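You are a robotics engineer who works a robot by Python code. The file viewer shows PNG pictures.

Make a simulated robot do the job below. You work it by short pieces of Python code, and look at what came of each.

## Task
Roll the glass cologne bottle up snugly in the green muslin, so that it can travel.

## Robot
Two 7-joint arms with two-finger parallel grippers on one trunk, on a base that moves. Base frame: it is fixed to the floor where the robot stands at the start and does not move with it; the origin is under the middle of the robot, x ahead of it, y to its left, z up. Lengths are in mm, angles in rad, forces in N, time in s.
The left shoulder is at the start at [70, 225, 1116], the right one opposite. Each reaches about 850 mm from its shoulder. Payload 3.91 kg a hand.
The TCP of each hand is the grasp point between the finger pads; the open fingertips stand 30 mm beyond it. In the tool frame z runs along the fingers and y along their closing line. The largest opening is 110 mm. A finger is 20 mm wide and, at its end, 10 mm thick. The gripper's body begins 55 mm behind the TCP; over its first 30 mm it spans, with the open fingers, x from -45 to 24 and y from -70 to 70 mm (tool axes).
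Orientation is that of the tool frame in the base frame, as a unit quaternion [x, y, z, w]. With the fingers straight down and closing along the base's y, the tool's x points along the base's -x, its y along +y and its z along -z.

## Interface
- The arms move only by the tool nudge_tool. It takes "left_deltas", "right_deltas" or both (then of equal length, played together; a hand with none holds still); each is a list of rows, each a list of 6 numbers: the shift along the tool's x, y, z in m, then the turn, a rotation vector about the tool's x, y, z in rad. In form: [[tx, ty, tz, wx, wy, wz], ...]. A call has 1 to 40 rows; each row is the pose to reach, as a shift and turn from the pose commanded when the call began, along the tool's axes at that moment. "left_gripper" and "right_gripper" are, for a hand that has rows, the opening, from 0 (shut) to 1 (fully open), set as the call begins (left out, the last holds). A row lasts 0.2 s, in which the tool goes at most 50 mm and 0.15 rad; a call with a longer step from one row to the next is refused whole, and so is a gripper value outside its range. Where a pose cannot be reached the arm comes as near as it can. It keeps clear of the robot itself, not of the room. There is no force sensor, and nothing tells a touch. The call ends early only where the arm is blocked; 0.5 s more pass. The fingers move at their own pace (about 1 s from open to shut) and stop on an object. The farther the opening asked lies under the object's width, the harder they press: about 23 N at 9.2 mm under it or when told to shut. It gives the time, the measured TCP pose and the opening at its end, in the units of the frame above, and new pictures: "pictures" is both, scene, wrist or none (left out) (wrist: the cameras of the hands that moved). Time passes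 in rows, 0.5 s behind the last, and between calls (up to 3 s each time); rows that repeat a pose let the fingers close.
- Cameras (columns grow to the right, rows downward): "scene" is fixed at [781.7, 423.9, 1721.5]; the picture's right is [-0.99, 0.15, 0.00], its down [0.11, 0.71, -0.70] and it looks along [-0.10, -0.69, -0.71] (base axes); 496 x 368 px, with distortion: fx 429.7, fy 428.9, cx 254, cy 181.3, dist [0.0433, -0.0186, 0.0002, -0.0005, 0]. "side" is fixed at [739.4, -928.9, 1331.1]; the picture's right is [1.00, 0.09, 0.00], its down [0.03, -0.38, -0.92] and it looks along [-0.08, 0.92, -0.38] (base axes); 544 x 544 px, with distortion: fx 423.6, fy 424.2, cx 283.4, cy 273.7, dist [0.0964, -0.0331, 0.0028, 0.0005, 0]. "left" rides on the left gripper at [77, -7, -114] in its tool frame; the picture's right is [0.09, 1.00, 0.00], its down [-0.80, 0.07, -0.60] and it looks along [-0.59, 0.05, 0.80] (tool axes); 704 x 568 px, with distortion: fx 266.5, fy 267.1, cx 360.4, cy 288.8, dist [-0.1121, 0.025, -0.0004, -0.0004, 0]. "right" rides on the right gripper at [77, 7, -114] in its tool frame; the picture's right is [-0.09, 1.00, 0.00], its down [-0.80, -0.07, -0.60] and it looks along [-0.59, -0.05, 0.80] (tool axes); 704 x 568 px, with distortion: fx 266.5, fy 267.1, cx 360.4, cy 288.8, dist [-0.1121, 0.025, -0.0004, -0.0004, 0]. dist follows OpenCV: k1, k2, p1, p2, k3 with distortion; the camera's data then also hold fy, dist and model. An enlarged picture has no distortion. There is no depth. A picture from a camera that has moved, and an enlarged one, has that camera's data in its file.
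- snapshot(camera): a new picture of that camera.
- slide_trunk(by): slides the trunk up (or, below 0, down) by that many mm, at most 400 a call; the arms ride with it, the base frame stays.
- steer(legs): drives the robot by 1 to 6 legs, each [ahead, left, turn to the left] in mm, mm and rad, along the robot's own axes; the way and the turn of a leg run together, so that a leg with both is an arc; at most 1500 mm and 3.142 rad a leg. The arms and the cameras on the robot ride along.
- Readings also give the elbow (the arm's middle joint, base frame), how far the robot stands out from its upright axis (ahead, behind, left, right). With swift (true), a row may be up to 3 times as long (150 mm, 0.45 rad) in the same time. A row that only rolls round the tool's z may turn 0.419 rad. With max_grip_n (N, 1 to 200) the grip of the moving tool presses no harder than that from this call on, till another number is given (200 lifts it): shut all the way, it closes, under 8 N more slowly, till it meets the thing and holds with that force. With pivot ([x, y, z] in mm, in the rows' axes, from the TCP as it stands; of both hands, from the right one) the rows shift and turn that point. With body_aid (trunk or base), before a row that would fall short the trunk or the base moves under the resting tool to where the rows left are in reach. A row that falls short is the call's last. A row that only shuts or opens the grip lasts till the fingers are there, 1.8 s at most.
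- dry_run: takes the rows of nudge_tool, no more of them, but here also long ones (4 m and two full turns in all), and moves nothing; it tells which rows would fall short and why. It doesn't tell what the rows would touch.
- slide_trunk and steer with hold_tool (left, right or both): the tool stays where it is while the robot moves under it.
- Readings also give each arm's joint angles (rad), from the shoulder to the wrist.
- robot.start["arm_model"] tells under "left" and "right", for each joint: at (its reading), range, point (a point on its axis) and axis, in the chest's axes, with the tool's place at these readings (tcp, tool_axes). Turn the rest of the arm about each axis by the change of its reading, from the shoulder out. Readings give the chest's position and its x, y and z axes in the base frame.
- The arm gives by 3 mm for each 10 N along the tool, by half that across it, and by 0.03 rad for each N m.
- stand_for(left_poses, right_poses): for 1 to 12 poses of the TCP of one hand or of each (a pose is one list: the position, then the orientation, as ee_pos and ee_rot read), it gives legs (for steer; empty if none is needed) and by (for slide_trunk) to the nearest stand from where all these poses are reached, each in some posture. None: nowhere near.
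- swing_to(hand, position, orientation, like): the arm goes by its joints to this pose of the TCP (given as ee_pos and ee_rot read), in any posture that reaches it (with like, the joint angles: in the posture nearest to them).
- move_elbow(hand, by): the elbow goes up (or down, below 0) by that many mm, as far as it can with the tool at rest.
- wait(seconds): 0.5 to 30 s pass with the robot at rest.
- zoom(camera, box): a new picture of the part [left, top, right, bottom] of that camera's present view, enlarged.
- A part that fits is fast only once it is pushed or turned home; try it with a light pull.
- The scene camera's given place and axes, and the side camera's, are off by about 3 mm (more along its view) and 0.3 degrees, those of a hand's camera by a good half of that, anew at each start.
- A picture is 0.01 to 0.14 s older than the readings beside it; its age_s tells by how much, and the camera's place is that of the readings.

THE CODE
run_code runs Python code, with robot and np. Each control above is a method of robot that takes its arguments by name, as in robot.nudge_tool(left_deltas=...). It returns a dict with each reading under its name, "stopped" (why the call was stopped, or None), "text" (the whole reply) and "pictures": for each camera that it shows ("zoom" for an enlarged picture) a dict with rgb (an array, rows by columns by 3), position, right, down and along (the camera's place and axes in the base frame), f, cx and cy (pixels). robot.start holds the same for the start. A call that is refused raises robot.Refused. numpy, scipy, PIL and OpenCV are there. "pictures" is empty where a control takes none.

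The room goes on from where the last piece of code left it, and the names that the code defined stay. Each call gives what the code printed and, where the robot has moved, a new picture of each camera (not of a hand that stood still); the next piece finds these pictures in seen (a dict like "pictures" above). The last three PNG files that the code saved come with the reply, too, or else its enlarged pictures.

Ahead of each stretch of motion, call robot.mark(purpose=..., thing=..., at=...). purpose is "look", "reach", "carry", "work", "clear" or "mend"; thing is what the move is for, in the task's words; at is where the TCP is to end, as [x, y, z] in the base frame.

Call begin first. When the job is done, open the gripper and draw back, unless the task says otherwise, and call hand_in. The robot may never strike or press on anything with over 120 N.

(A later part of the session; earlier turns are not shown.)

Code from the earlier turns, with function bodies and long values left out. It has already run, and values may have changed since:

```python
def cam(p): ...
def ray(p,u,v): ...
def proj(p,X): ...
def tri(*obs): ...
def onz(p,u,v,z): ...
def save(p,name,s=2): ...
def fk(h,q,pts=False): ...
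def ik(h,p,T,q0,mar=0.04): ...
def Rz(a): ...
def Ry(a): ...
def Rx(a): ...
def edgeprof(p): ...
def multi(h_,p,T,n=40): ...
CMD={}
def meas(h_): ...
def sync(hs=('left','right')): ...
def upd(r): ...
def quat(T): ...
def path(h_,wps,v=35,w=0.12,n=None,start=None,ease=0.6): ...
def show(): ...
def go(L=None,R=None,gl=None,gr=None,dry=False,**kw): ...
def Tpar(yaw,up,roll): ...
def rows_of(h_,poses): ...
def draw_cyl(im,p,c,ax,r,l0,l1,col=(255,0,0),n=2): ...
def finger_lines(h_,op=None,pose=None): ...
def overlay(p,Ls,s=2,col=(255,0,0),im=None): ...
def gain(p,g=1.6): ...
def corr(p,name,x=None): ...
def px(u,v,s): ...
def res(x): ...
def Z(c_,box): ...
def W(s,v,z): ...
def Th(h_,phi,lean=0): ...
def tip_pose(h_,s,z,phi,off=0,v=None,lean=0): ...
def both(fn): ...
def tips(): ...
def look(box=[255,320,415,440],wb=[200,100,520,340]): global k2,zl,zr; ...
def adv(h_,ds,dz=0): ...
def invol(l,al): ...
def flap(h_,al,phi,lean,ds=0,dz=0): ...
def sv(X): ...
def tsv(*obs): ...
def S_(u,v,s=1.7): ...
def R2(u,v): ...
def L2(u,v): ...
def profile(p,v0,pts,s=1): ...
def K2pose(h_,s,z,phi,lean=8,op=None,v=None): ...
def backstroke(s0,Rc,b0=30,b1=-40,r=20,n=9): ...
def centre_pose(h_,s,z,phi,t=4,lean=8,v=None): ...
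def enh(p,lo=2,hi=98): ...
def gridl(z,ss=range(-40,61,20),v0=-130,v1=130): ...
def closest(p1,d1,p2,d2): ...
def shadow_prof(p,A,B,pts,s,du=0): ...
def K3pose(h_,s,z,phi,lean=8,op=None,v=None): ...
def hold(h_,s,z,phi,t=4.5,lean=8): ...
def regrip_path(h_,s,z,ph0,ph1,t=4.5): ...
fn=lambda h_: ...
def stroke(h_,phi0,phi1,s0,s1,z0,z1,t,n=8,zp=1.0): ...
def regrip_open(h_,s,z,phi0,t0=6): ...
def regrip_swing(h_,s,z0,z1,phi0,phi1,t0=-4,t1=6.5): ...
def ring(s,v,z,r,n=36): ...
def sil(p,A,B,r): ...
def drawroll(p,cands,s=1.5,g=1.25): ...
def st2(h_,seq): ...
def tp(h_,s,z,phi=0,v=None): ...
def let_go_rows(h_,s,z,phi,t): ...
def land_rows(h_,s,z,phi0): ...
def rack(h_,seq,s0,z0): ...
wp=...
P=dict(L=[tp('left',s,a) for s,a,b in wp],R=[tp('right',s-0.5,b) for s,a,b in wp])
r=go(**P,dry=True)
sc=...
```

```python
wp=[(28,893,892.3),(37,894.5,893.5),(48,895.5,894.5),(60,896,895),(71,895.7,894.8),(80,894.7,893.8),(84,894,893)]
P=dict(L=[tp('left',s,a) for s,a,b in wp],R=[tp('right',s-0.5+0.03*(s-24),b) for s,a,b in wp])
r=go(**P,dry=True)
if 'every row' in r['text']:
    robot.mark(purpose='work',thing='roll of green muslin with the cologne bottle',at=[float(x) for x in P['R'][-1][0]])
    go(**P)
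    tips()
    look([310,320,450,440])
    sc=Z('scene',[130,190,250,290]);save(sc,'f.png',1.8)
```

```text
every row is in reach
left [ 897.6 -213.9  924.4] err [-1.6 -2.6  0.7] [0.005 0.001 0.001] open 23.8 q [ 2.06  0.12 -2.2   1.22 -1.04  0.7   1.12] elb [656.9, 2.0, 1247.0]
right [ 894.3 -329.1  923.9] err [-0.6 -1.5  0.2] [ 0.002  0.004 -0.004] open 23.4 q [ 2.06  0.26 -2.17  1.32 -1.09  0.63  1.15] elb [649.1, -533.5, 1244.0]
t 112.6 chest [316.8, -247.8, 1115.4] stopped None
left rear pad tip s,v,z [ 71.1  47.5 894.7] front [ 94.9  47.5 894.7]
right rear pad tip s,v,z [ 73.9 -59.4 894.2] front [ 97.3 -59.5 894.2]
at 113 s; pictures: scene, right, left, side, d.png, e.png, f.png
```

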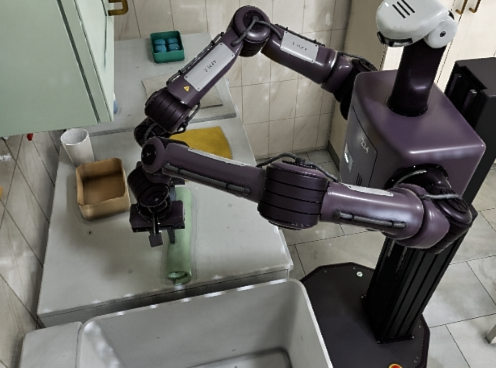

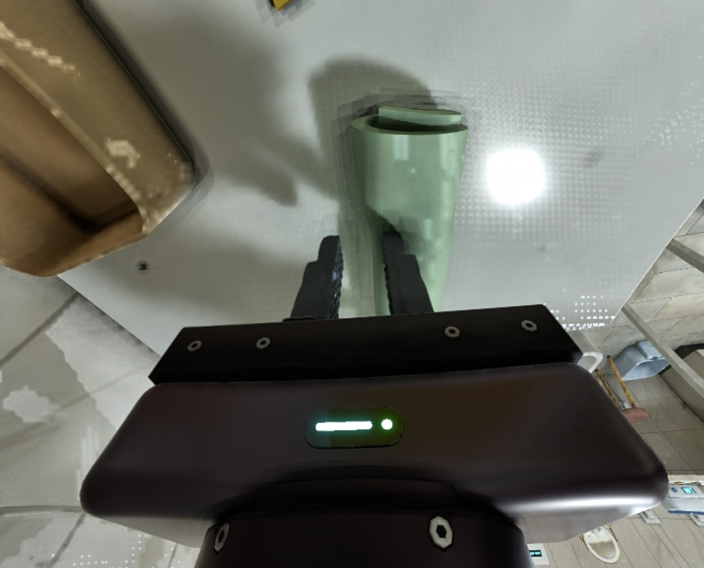

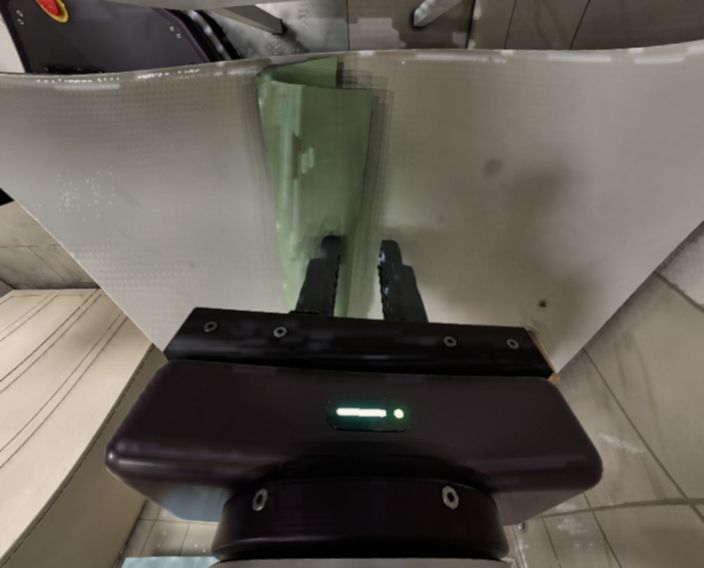

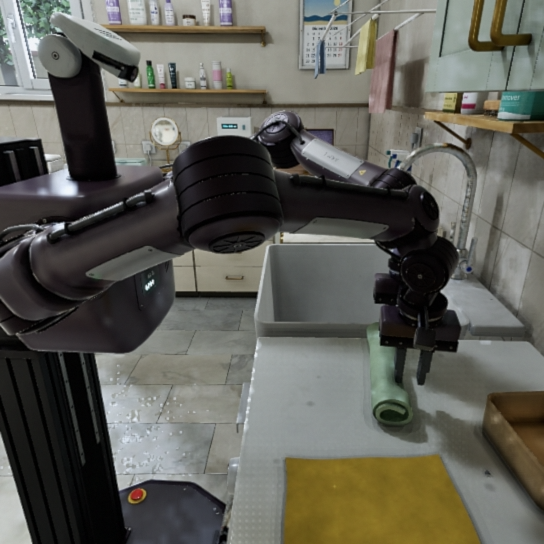

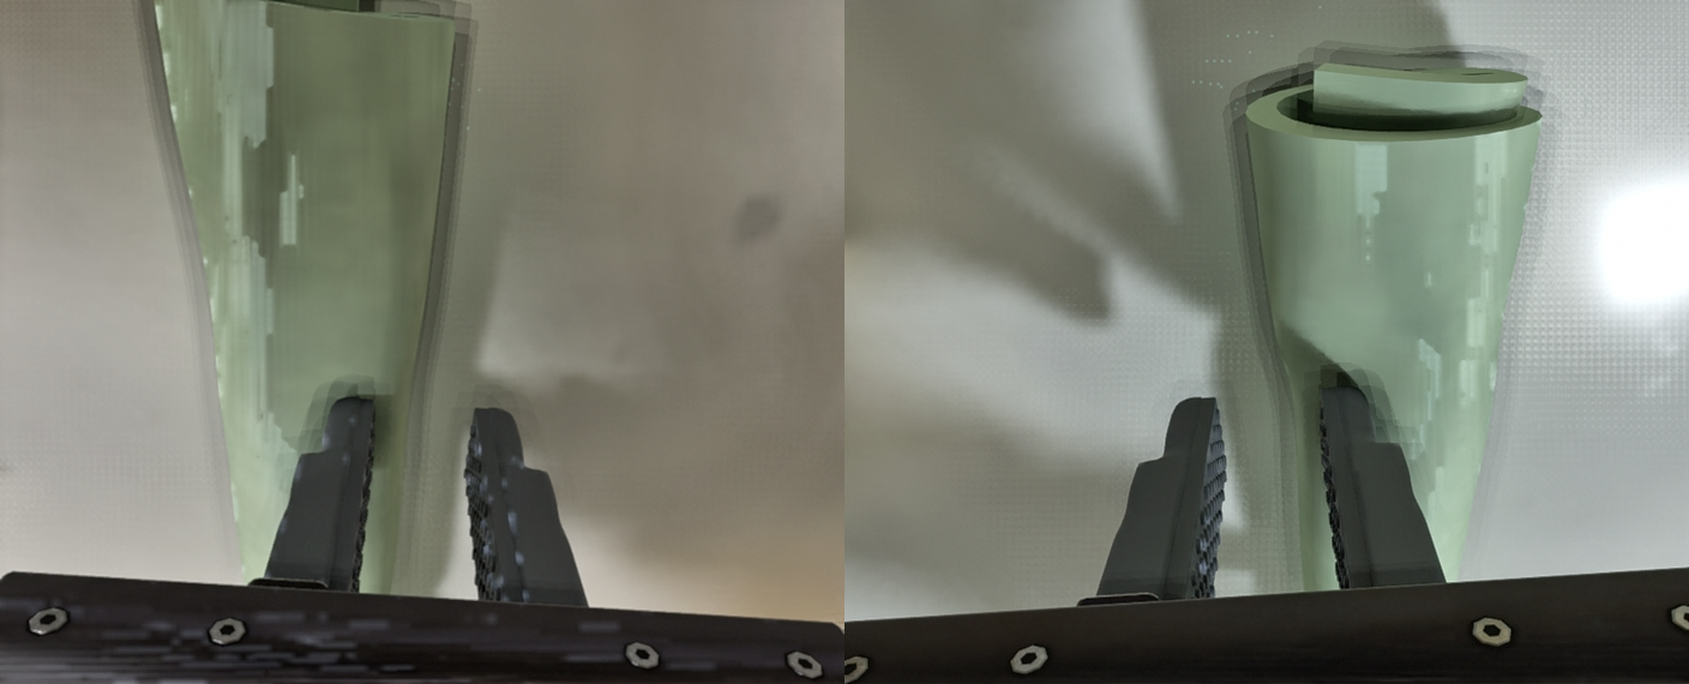

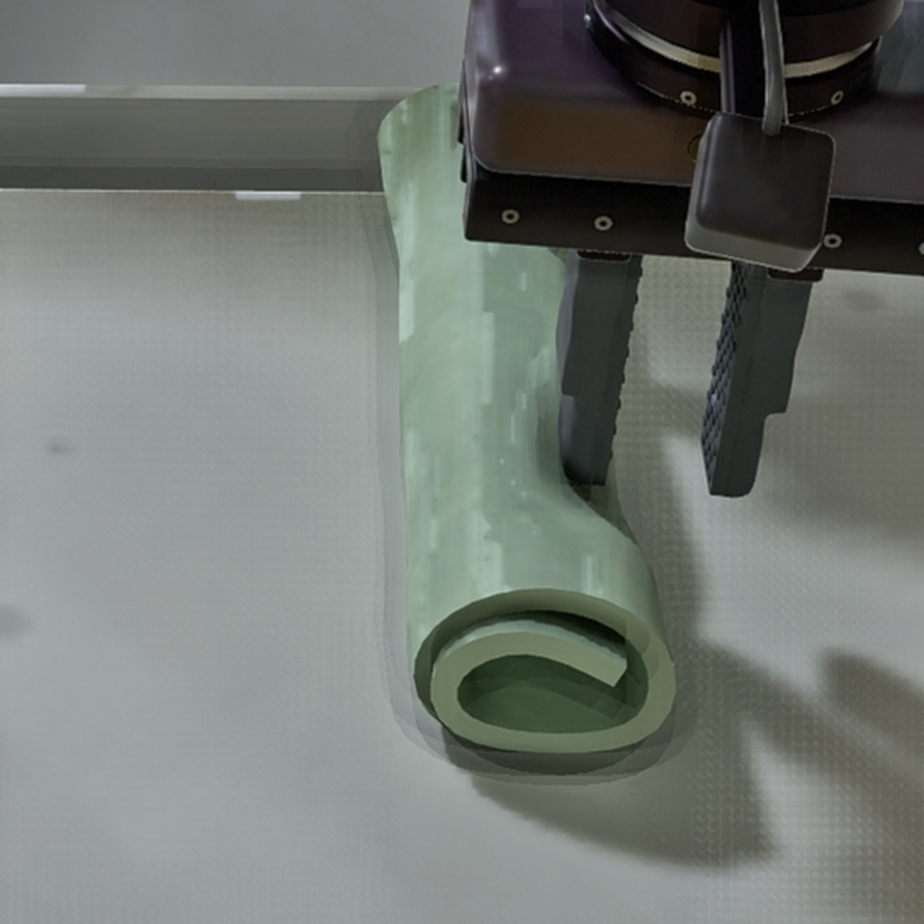

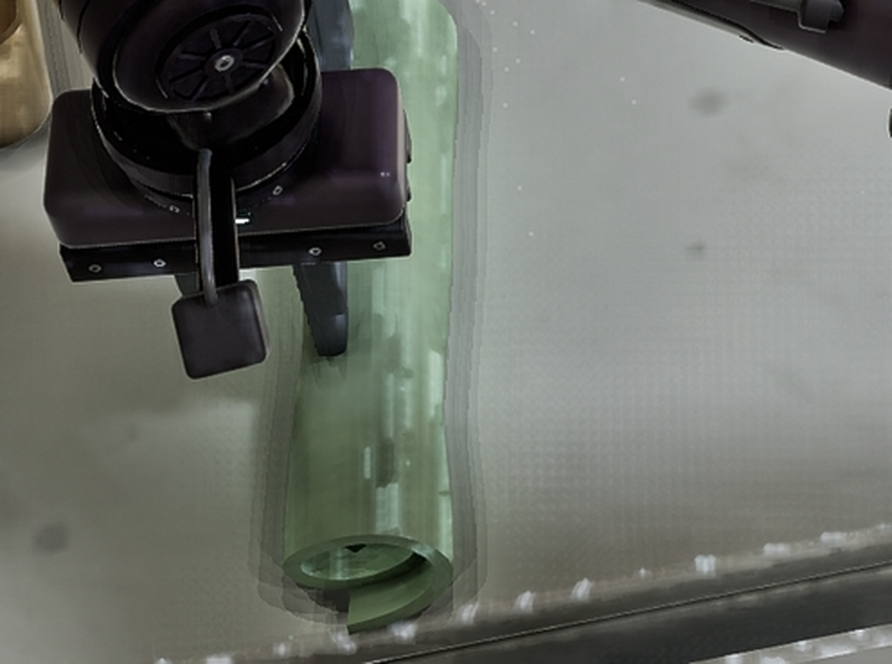

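```python
print('side',[sv(onz(*S_(u,v),877)) for u,v in [(400,300),(403,440),(408,540),(612,470)]])
print('scene',[sv(onz(sc,*px(u,v,1.8),877)) for u,v in [(456,100),(452,260),(445,380),(302,370),(290,450)]])
print('tail corner',sv(onz(sc,*px(348,628,1.8),856)))
```

```text
side [array([ 27.1,  32.7, 877. ]), array([ 25.1, -33.9, 877. ]), array([ 24.6, -75.6, 877. ]), array([ 78.1, -39.3, 877. ])]
scene [array([ 24.3, -74.1, 877. ]), array([ 25.5,   5.4, 877. ]), array([ 27.6,  59.9, 877. ]), array([ 79. ,  50.5, 877. ]), array([ 81.7,  84.9, 877. ])]
tail corner [ 62.3 145.5 856. ]
at 113 s; pictures: none, as the robot has not moved
```

```python
wp=[(0.6,1.5),(1.2,3.2),(1.8,5),(2.4,7.5),(3,12),(3,20),(2,30),(1,36)]
P=dict(L=[tp('left',84+a,894+b) for a,b in wp],R=[tp('right',85.3+a,893+b) for a,b in wp])
r=go(**P,dry=True)
if 'every row' in r['text']:
    robot.mark(purpose='clear',thing='roll of green muslin with the cologne bottle',at=[float(x) for x in P['R'][-1][0]])
    go(**P)
    tips()
    look([310,320,450,440])
    sc=Z('scene',[130,190,250,290]);save(sc,'f.png',1.8)
```

```text
every row is in reach
left [ 900.2 -212.8  959.3] err [-0.  -1.4 -0.4] [ 0.006 -0.001  0.001] open 23.8 q [ 2.12  0.11 -2.2   1.2  -1.1   0.77  1.08] elb [648.7, -1.6, 1261.6]
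right [ 894.3 -328.3  959.9] err [-1.6 -0.6  0.2] [ 0.001  0.003 -0.004] open 23.5 q [ 2.12  0.25 -2.16  1.29 -1.14  0.69  1.12] elb [642.2, -528.4, 1259.2]
t 114.7 chest [317.1, -247.8, 1115.4] stopped None
left rear pad tip s,v,z [ 73.7  48.8 929.6] front [ 97.5  48.8 929.6]
right rear pad tip s,v,z [ 73.9 -58.7 930.2] front [ 97.4 -58.8 930.2]
at 116 s; pictures: scene, right, left, side, d.png, e.png, f.png
```

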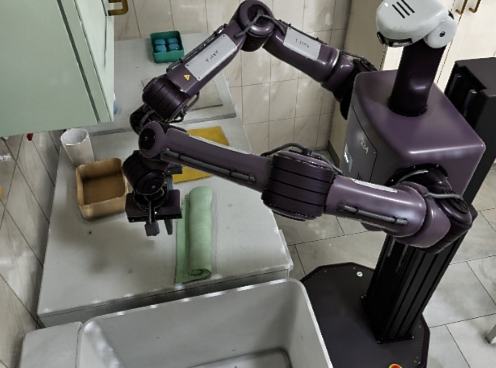

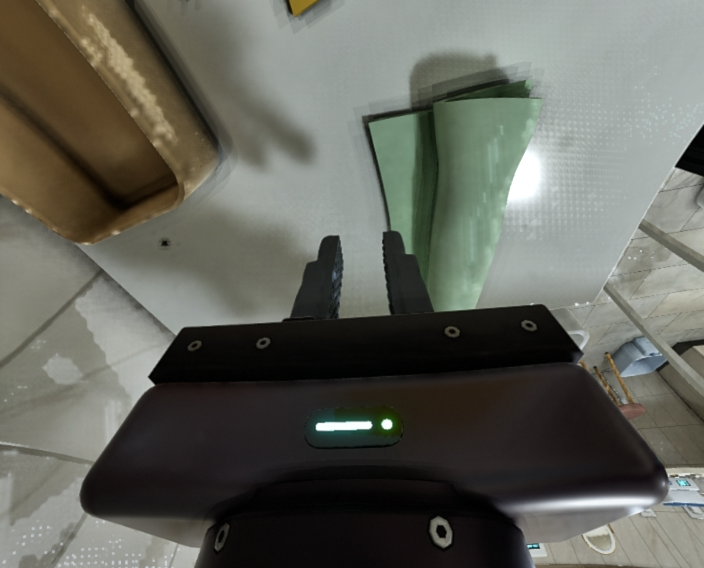

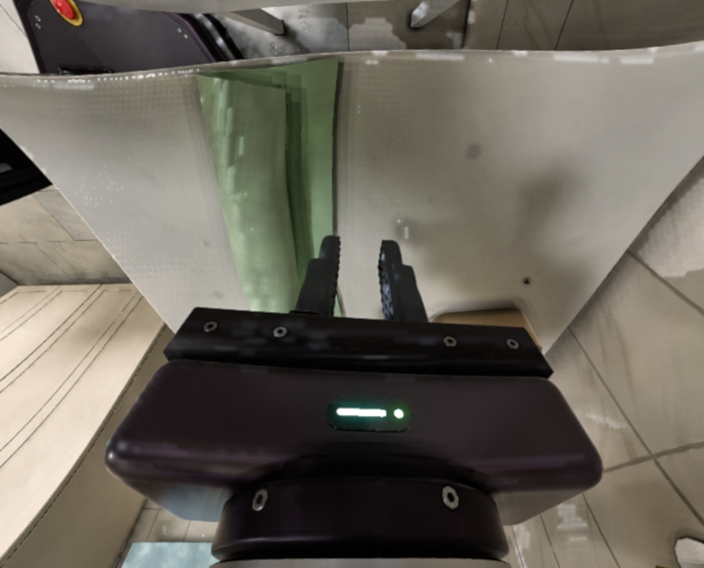

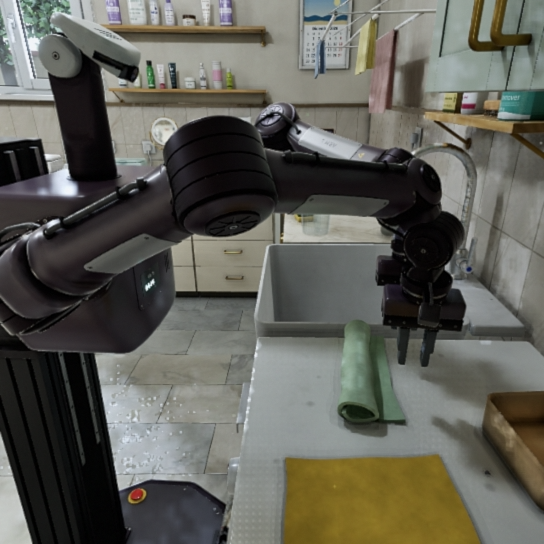

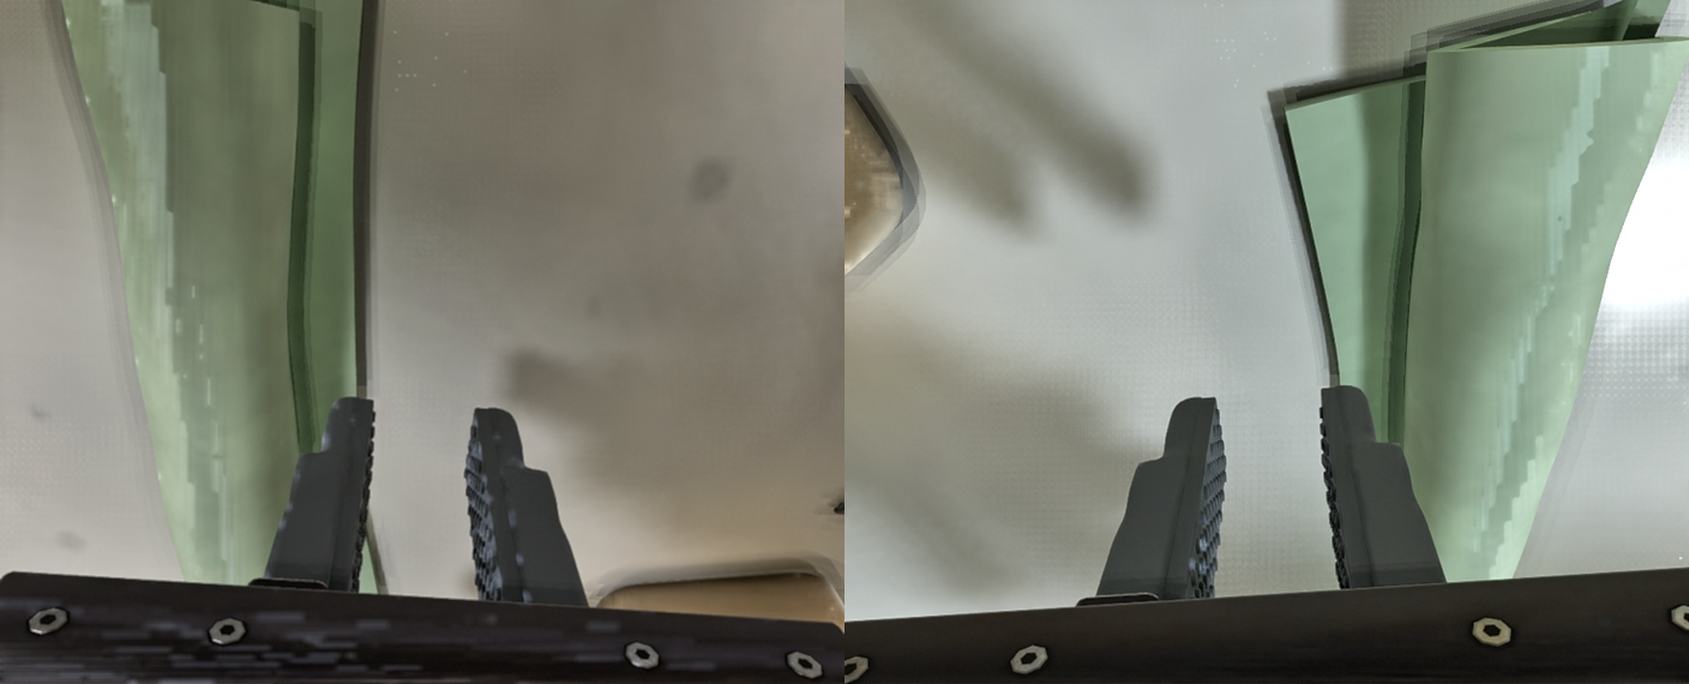

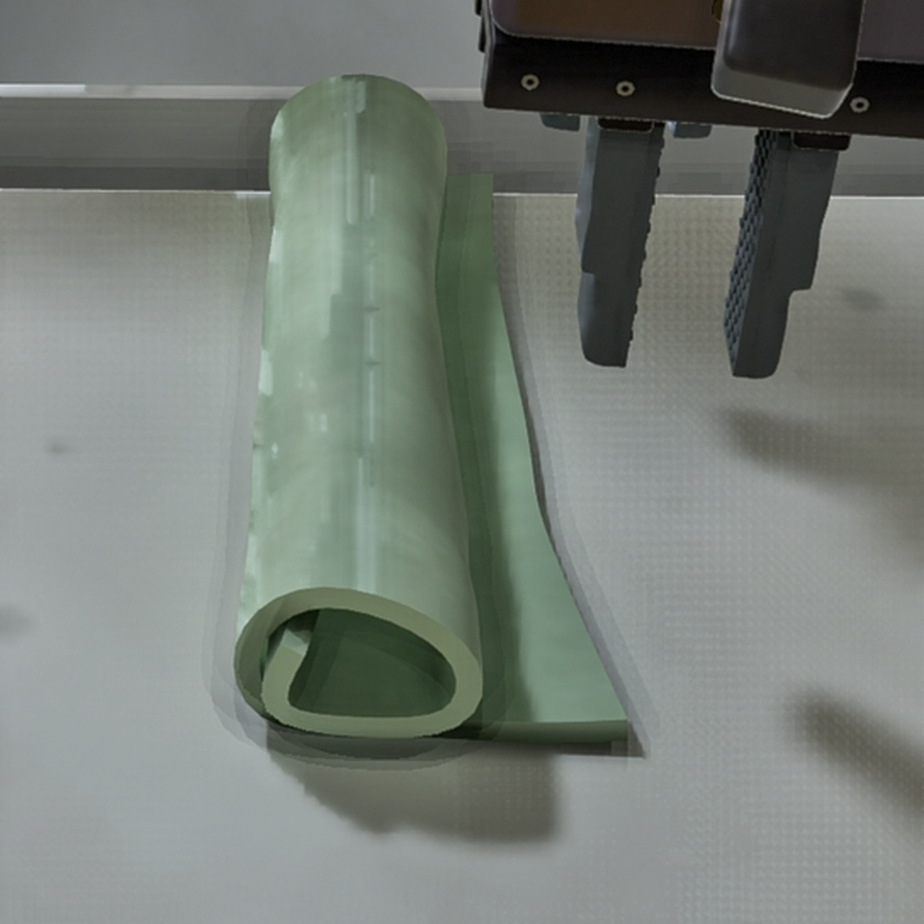

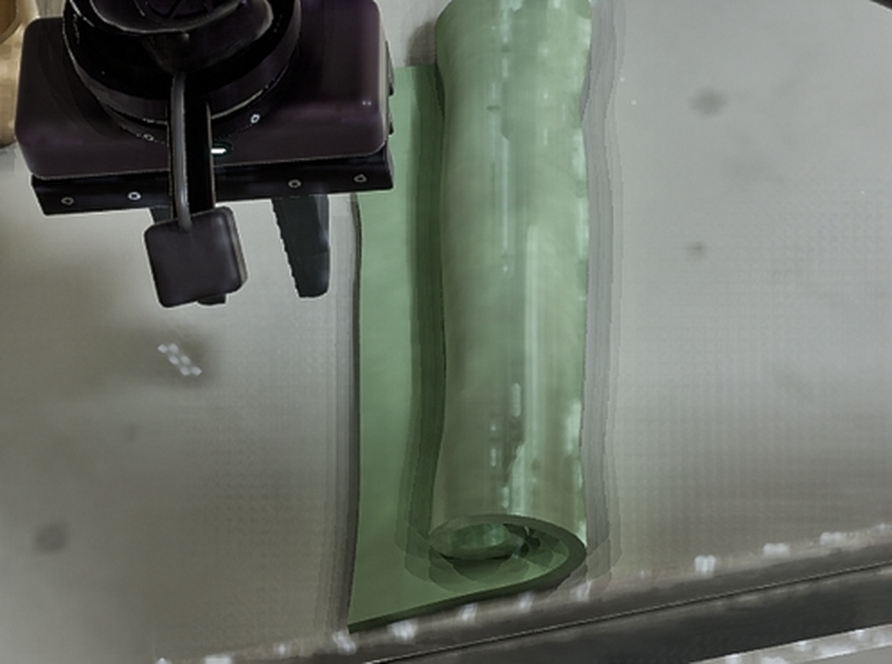

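```python
print('side',[sv(onz(*S_(u,v),877)) for u,v in [(268,260),(258,380),(250,500),(437,260),(452,400),(467,500)]])
print('scene',[sv(onz(sc,*px(u,v,1.8),877)) for u,v in [(582,130),(590,260),(584,380),(443,130),(443,260),(445,380)]])
print('tail end',[sv(onz(*S_(u,v),856)) for u,v in [(627,722),(562,570),(540,500),(527,400),(499,280)]],[sv(onz(sc,*px(u,v,1.8),856)) for u,v in [(350,627),(359,500),(359,380),(360,240)]])
zl=Z('left',[150,40,470,330]);save(gain(zl,1.4),'d.png',1.3)
```

```text
side [array([-10. ,  48.3, 877. ]), array([-12.7, -12.2, 877. ]), array([-14.6, -65.2, 877. ]), array([ 38.7,  55.3, 877. ]), array([ 38.9, -14.1, 877. ]), array([ 40.2, -57.3, 877. ])]
scene [array([-24.5, -53.9, 877. ]), array([-25.8,  10.5, 877. ]), array([-22.1,  64.8, 877. ]), array([ 29.2, -59.1, 877. ]), array([ 28.8,   5.1, 877. ]), array([ 27.6,  59.9, 877. ])]
tail end [array([  76.2, -109.9,  856. ]), array([ 66.1, -54.7, 856. ]), array([ 63. , -26.1, 856. ]), array([ 63.3,  19.3, 856. ]), array([ 60. ,  80.3, 856. ])] [array([ 61.7, 145.1, 856. ]), array([ 60.1,  93.9, 856. ]), array([ 61.5,  41.5, 856. ]), array([ 63. , -24.5, 856. ])]
at 118 s; pictures: d.png
```

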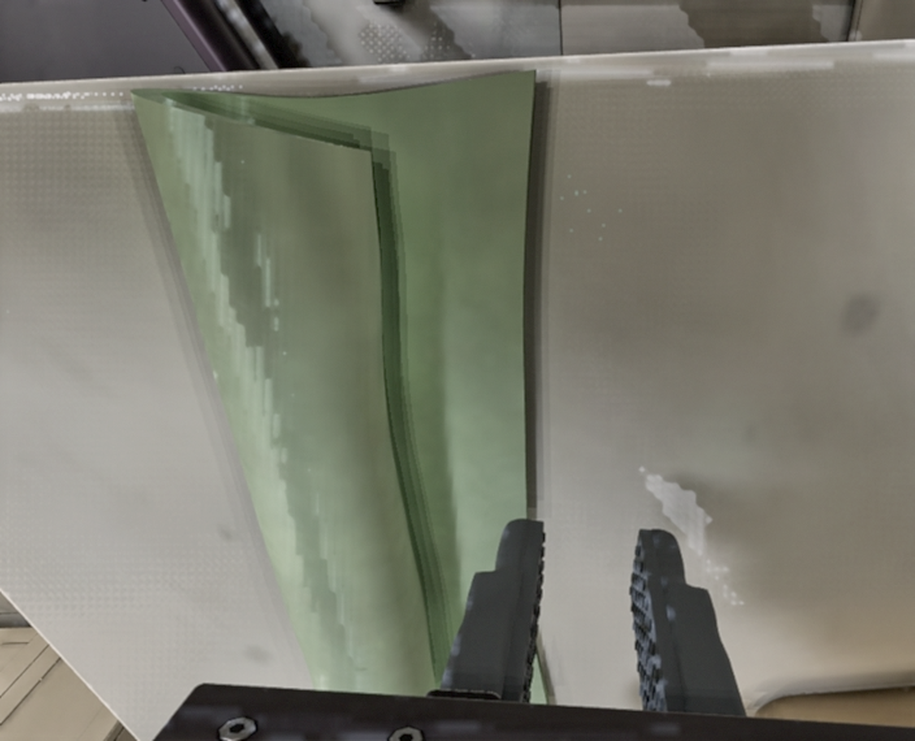

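```python
look([290,320,430,440],wb=[150,60,470,300])
sc=Z('scene',[140,180,260,290]);save(sc,'f.png',1.8)
```

```text
at 118 s; pictures: d.png, e.png, f.png
```

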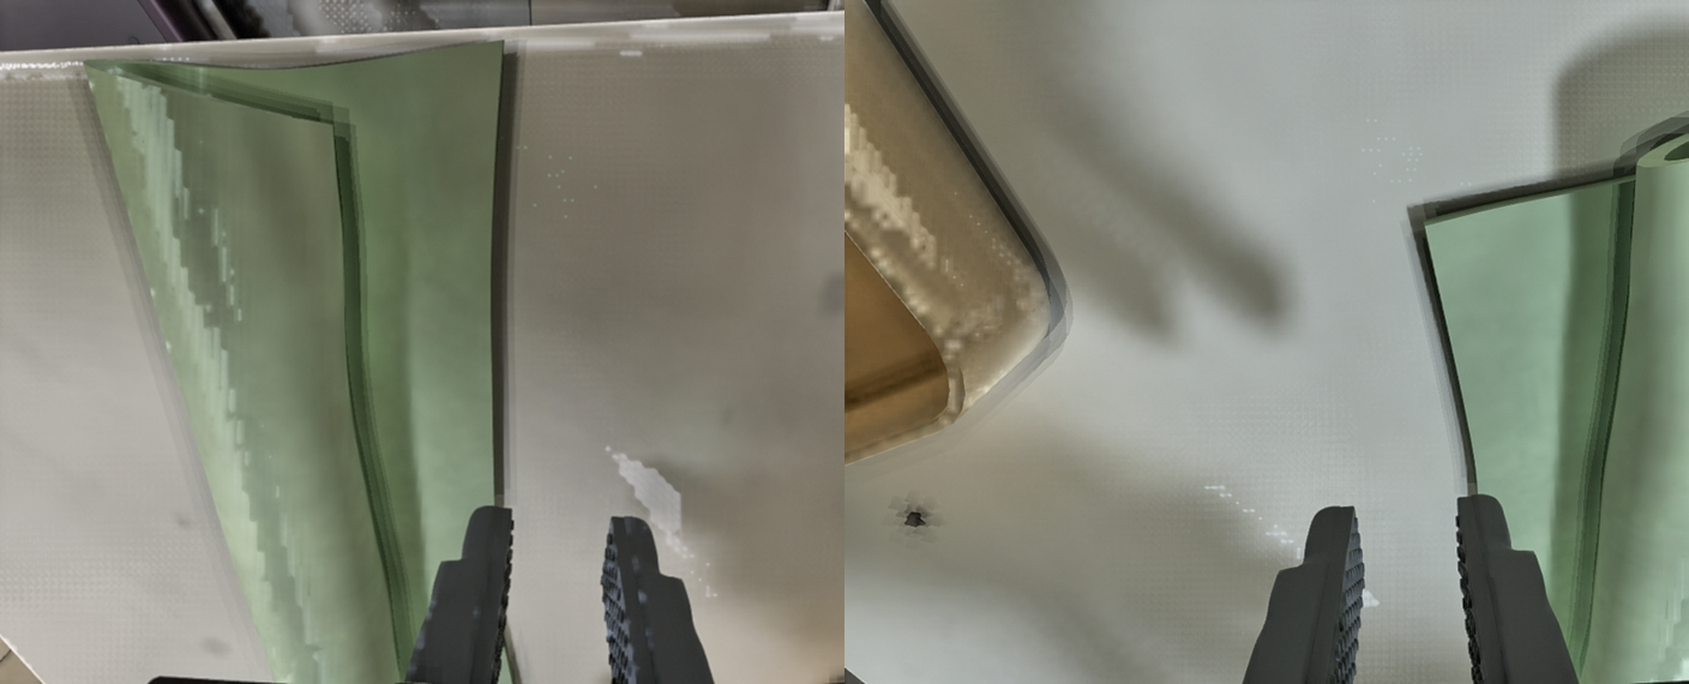

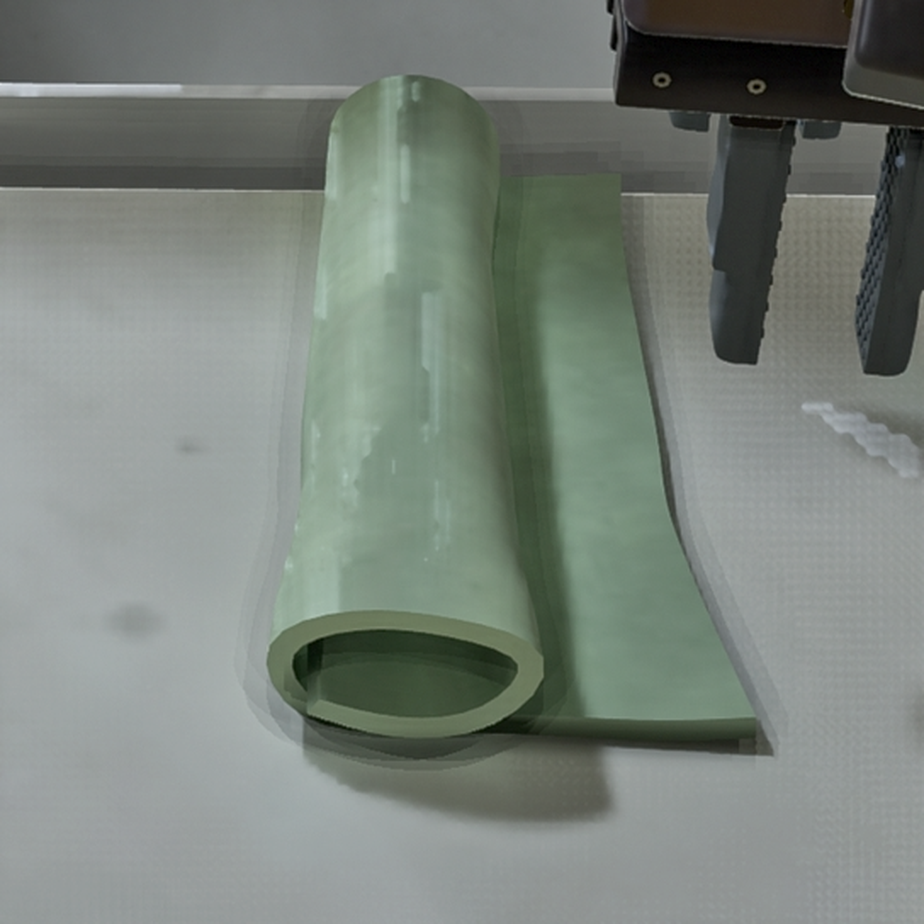

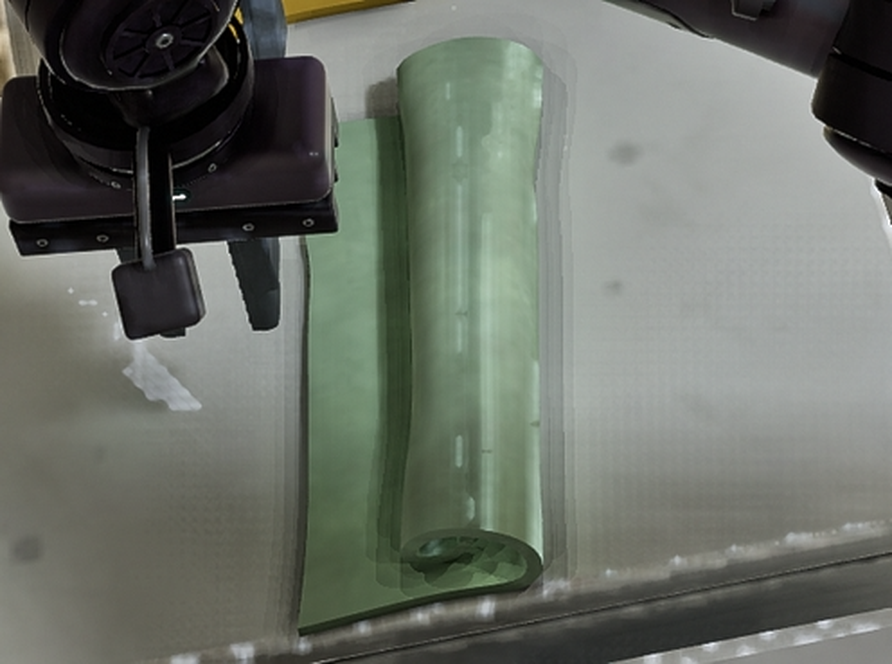

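```python
print('side',[sv(onz(*S_(u,v),877)) for u,v in [(301,480),(510,490)]],'scene',[sv(onz(sc,*px(u,v,1.8),877)) for u,v in [(539,400),(409,400)]])
wp=[(76,930,929),(52,929,928),(22,925,924),(-6,919,918),(-25,910,909),(-32,902,900),(-33,896,894),(-32,893,891),(-25,894,891.5),(-13,895,892),(1,895,892.7),(14,894.2,892.7),(26,892.7,892),(38,894.3,893.3),(48,895.3,894.3),(53,895.7,894.7)]
P=dict(L=[tp('left',s,a) for s,a,b in wp],R=[tp('right',s,b) for s,a,b in wp])
r=go(**P,dry=True)
if 'every row' in r['text']:
    robot.mark(purpose='mend',thing='roll of green muslin with the cologne bottle',at=[float(x) for x in P['R'][-1][0]])
    go(**P)
    tips()
    look([305,320,445,440])
    sc=Z('scene',[130,190,250,290]);save(sc,'f.png',1.8)
```

```text
side [array([-35. , -60.1, 877. ]), array([ 18.2, -56.6, 877. ])] scene [array([-33. ,  63.2, 877. ]), array([ 18.3,  58.1, 877. ])]
every row is in reach
left [ 868.2 -213.   925.9] err [-0.1 -3.3  0.5] [0.005 0.001 0.001] open 23.7 q [ 2.08  0.2  -2.14  1.39 -1.06  0.62  1.18] elb [649.3, 22.3, 1252.2]
right [ 861.7 -326.9  925.6] err [-1.  -1.   0.2] [ 0.002  0.007 -0.005] open 23.6 q [ 2.09  0.34 -2.13  1.48 -1.09  0.57  1.23] elb [638.1, -555.1, 1249.9]
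t 121.1 chest [316.4, -247.7, 1115.3] stopped None
left rear pad tip s,v,z [ 41.7  46.8 896.2] front [ 65.4  46.9 896.2]
right rear pad tip s,v,z [ 41.1 -58.9 896. ] front [ 64.7 -59.  895.8]
at 121 s; pictures: scene, right, left, side, d.png, e.png, f.png
```

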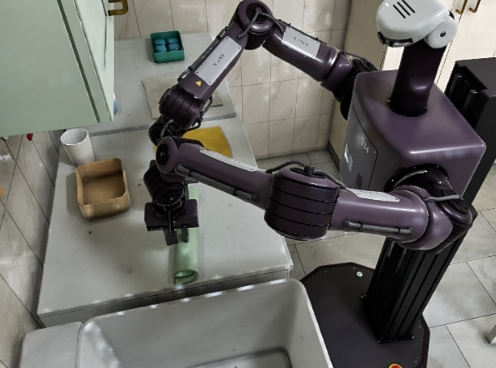

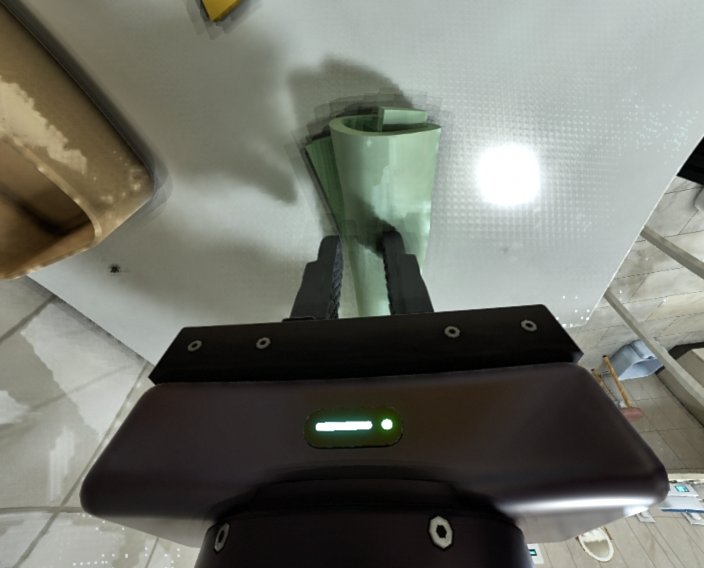

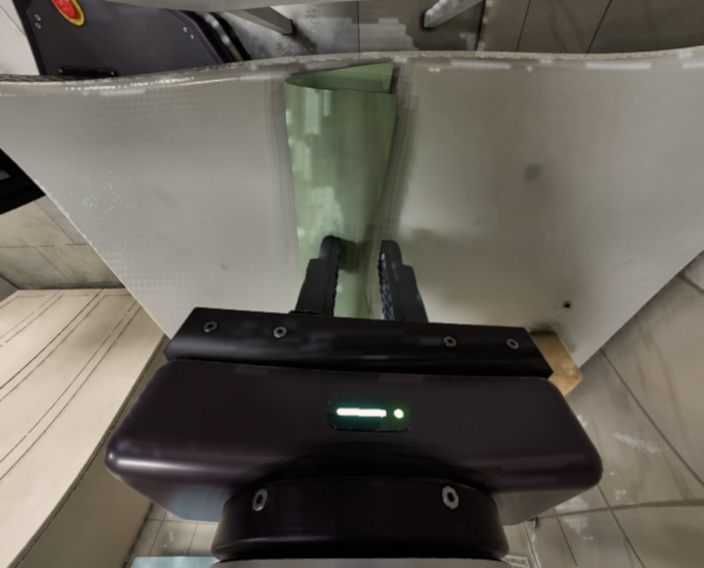

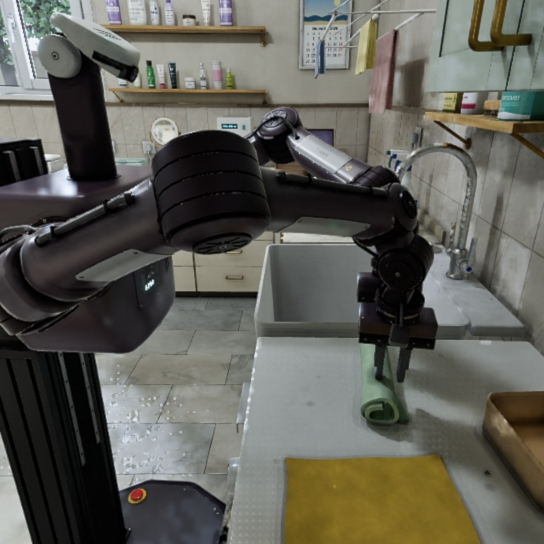

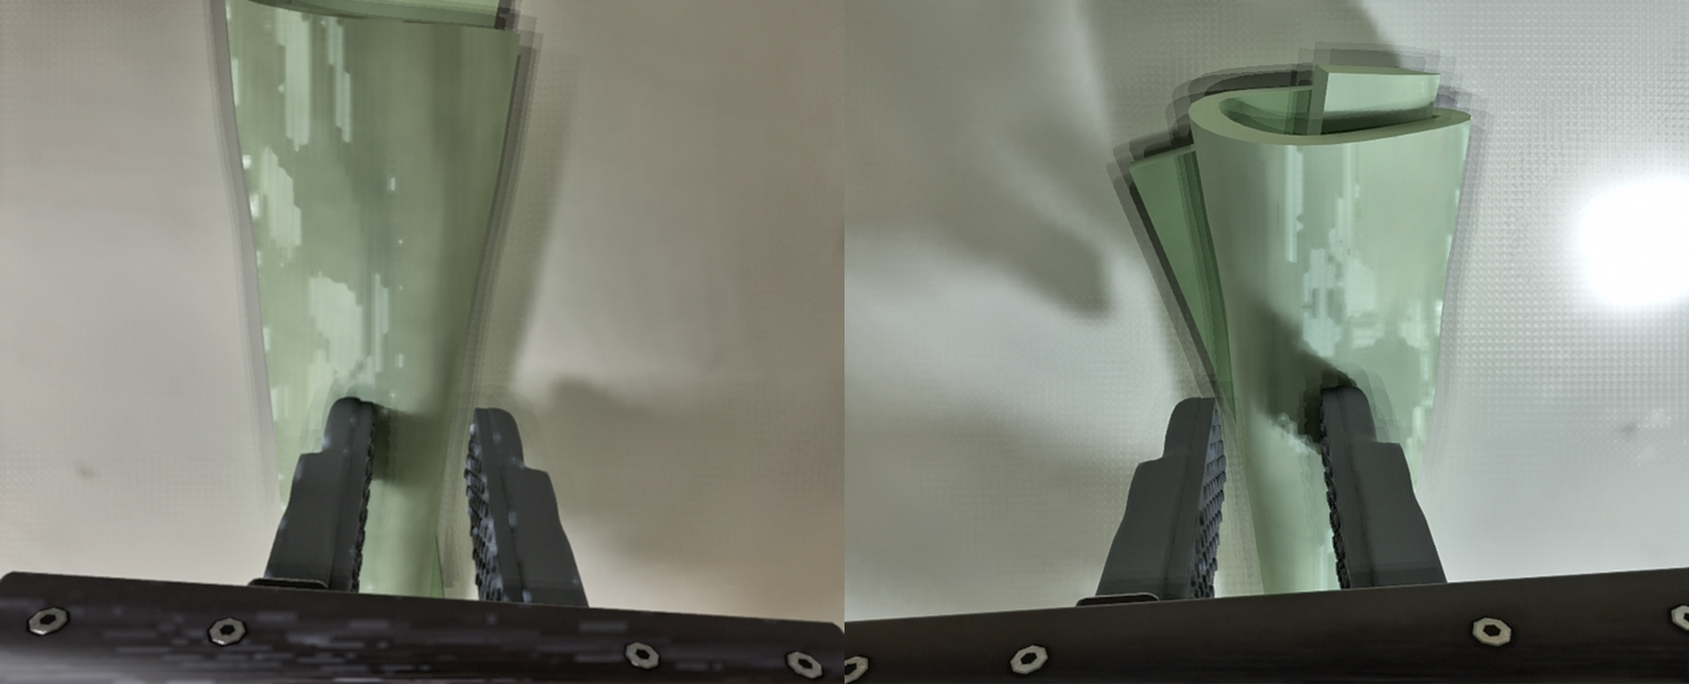

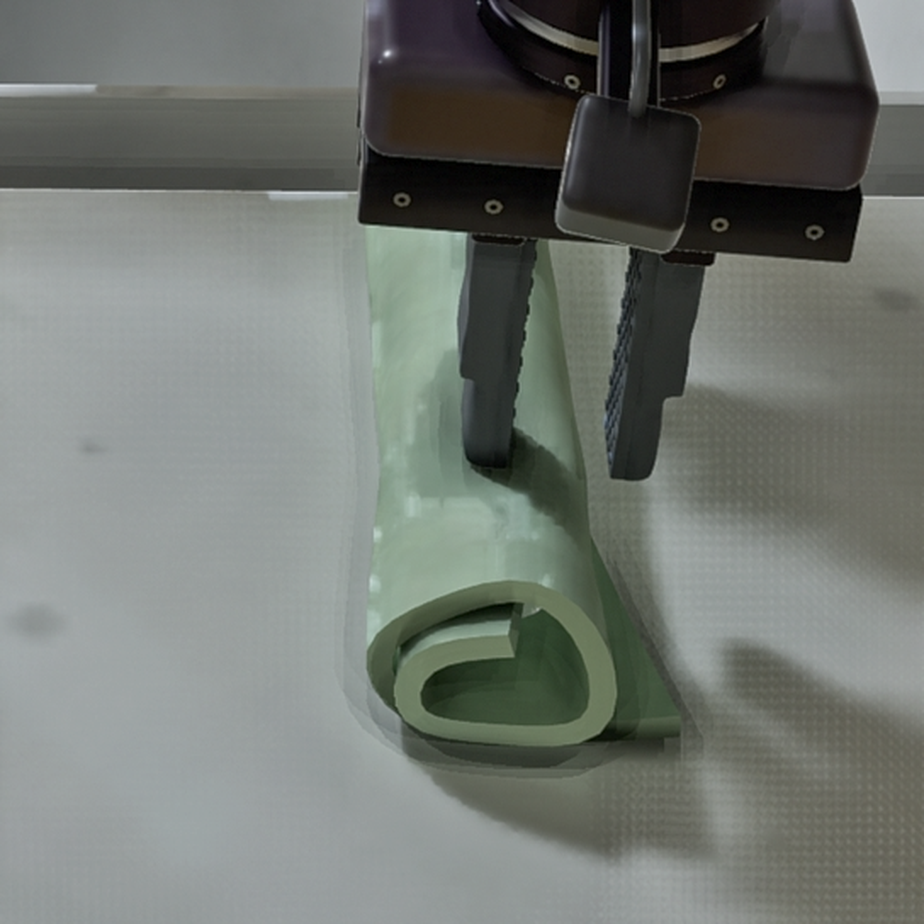

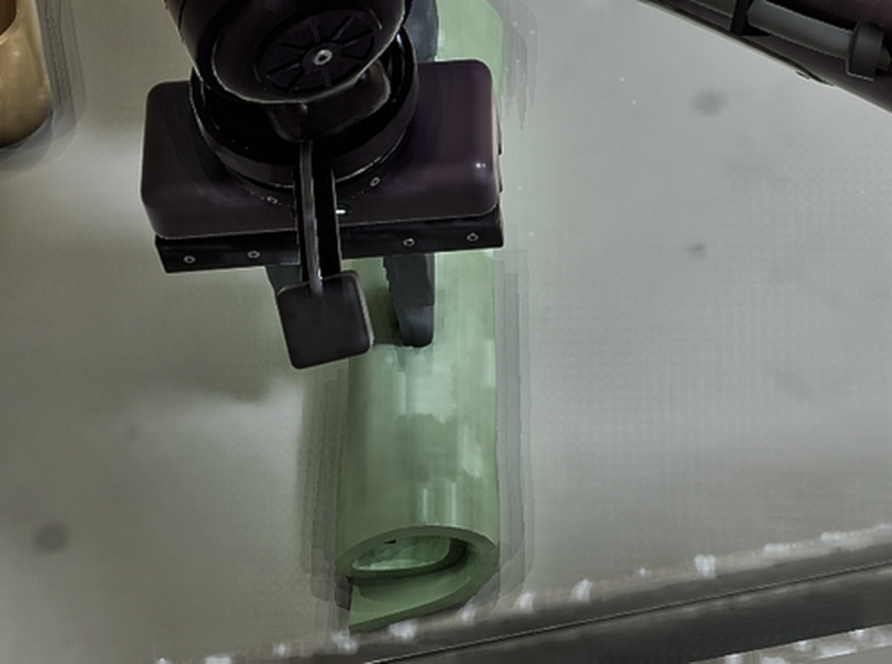

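```python
def step(h_,z1): return [tp(h_,s,z) for s,z in [(53,901),(50,909),(39,912),(26,911),(19.5,905),(18.5,898.5),(18.5,z1)]]
Rr=step('right',894.5);Lr=step('left',895)
P=dict(R=Rr+[Rr[-1]]*7,L=[CMD['left']]*7+Lr)
r=go(**P,dry=True)
if 'every row' in r['text']:
    robot.mark(purpose='mend',thing='roll of green muslin with the cologne bottle',at=[float(x) for x in P['R'][-1][0]])
    go(**P)
    tips()
    look([305,320,445,440])
    sc=Z('scene',[130,190,250,290]);save(sc,'f.png',1.8)
```

```text
every row is in reach
left [ 832.4 -209.4  924.6] err [-1.4 -1.5 -0.1] [ 0.006 -0.001  0.001] open 23.7 q [ 2.11  0.28 -2.1   1.56 -1.06  0.56  1.26] elb [643.9, 48.1, 1257.1]
right [ 827.3 -324.6  925.8] err [-0.9 -0.5  0.6] [-0.001 -0.002 -0.003] open 23.6 q [ 2.11  0.41 -2.08  1.65 -1.1   0.5   1.3 ] elb [629.9, -576.8, 1251.1]
t 124.2 chest [315.7, -247.2, 1115.6] stopped None
left rear pad tip s,v,z [  5.8  48.6 894.9] front [ 29.5  48.6 894.9]
right rear pad tip s,v,z [  6.9 -58.5 896.1] front [ 30.5 -58.6 896.1]
at 124 s; pictures: scene, right, left, side, d.png, e.png, f.png
```

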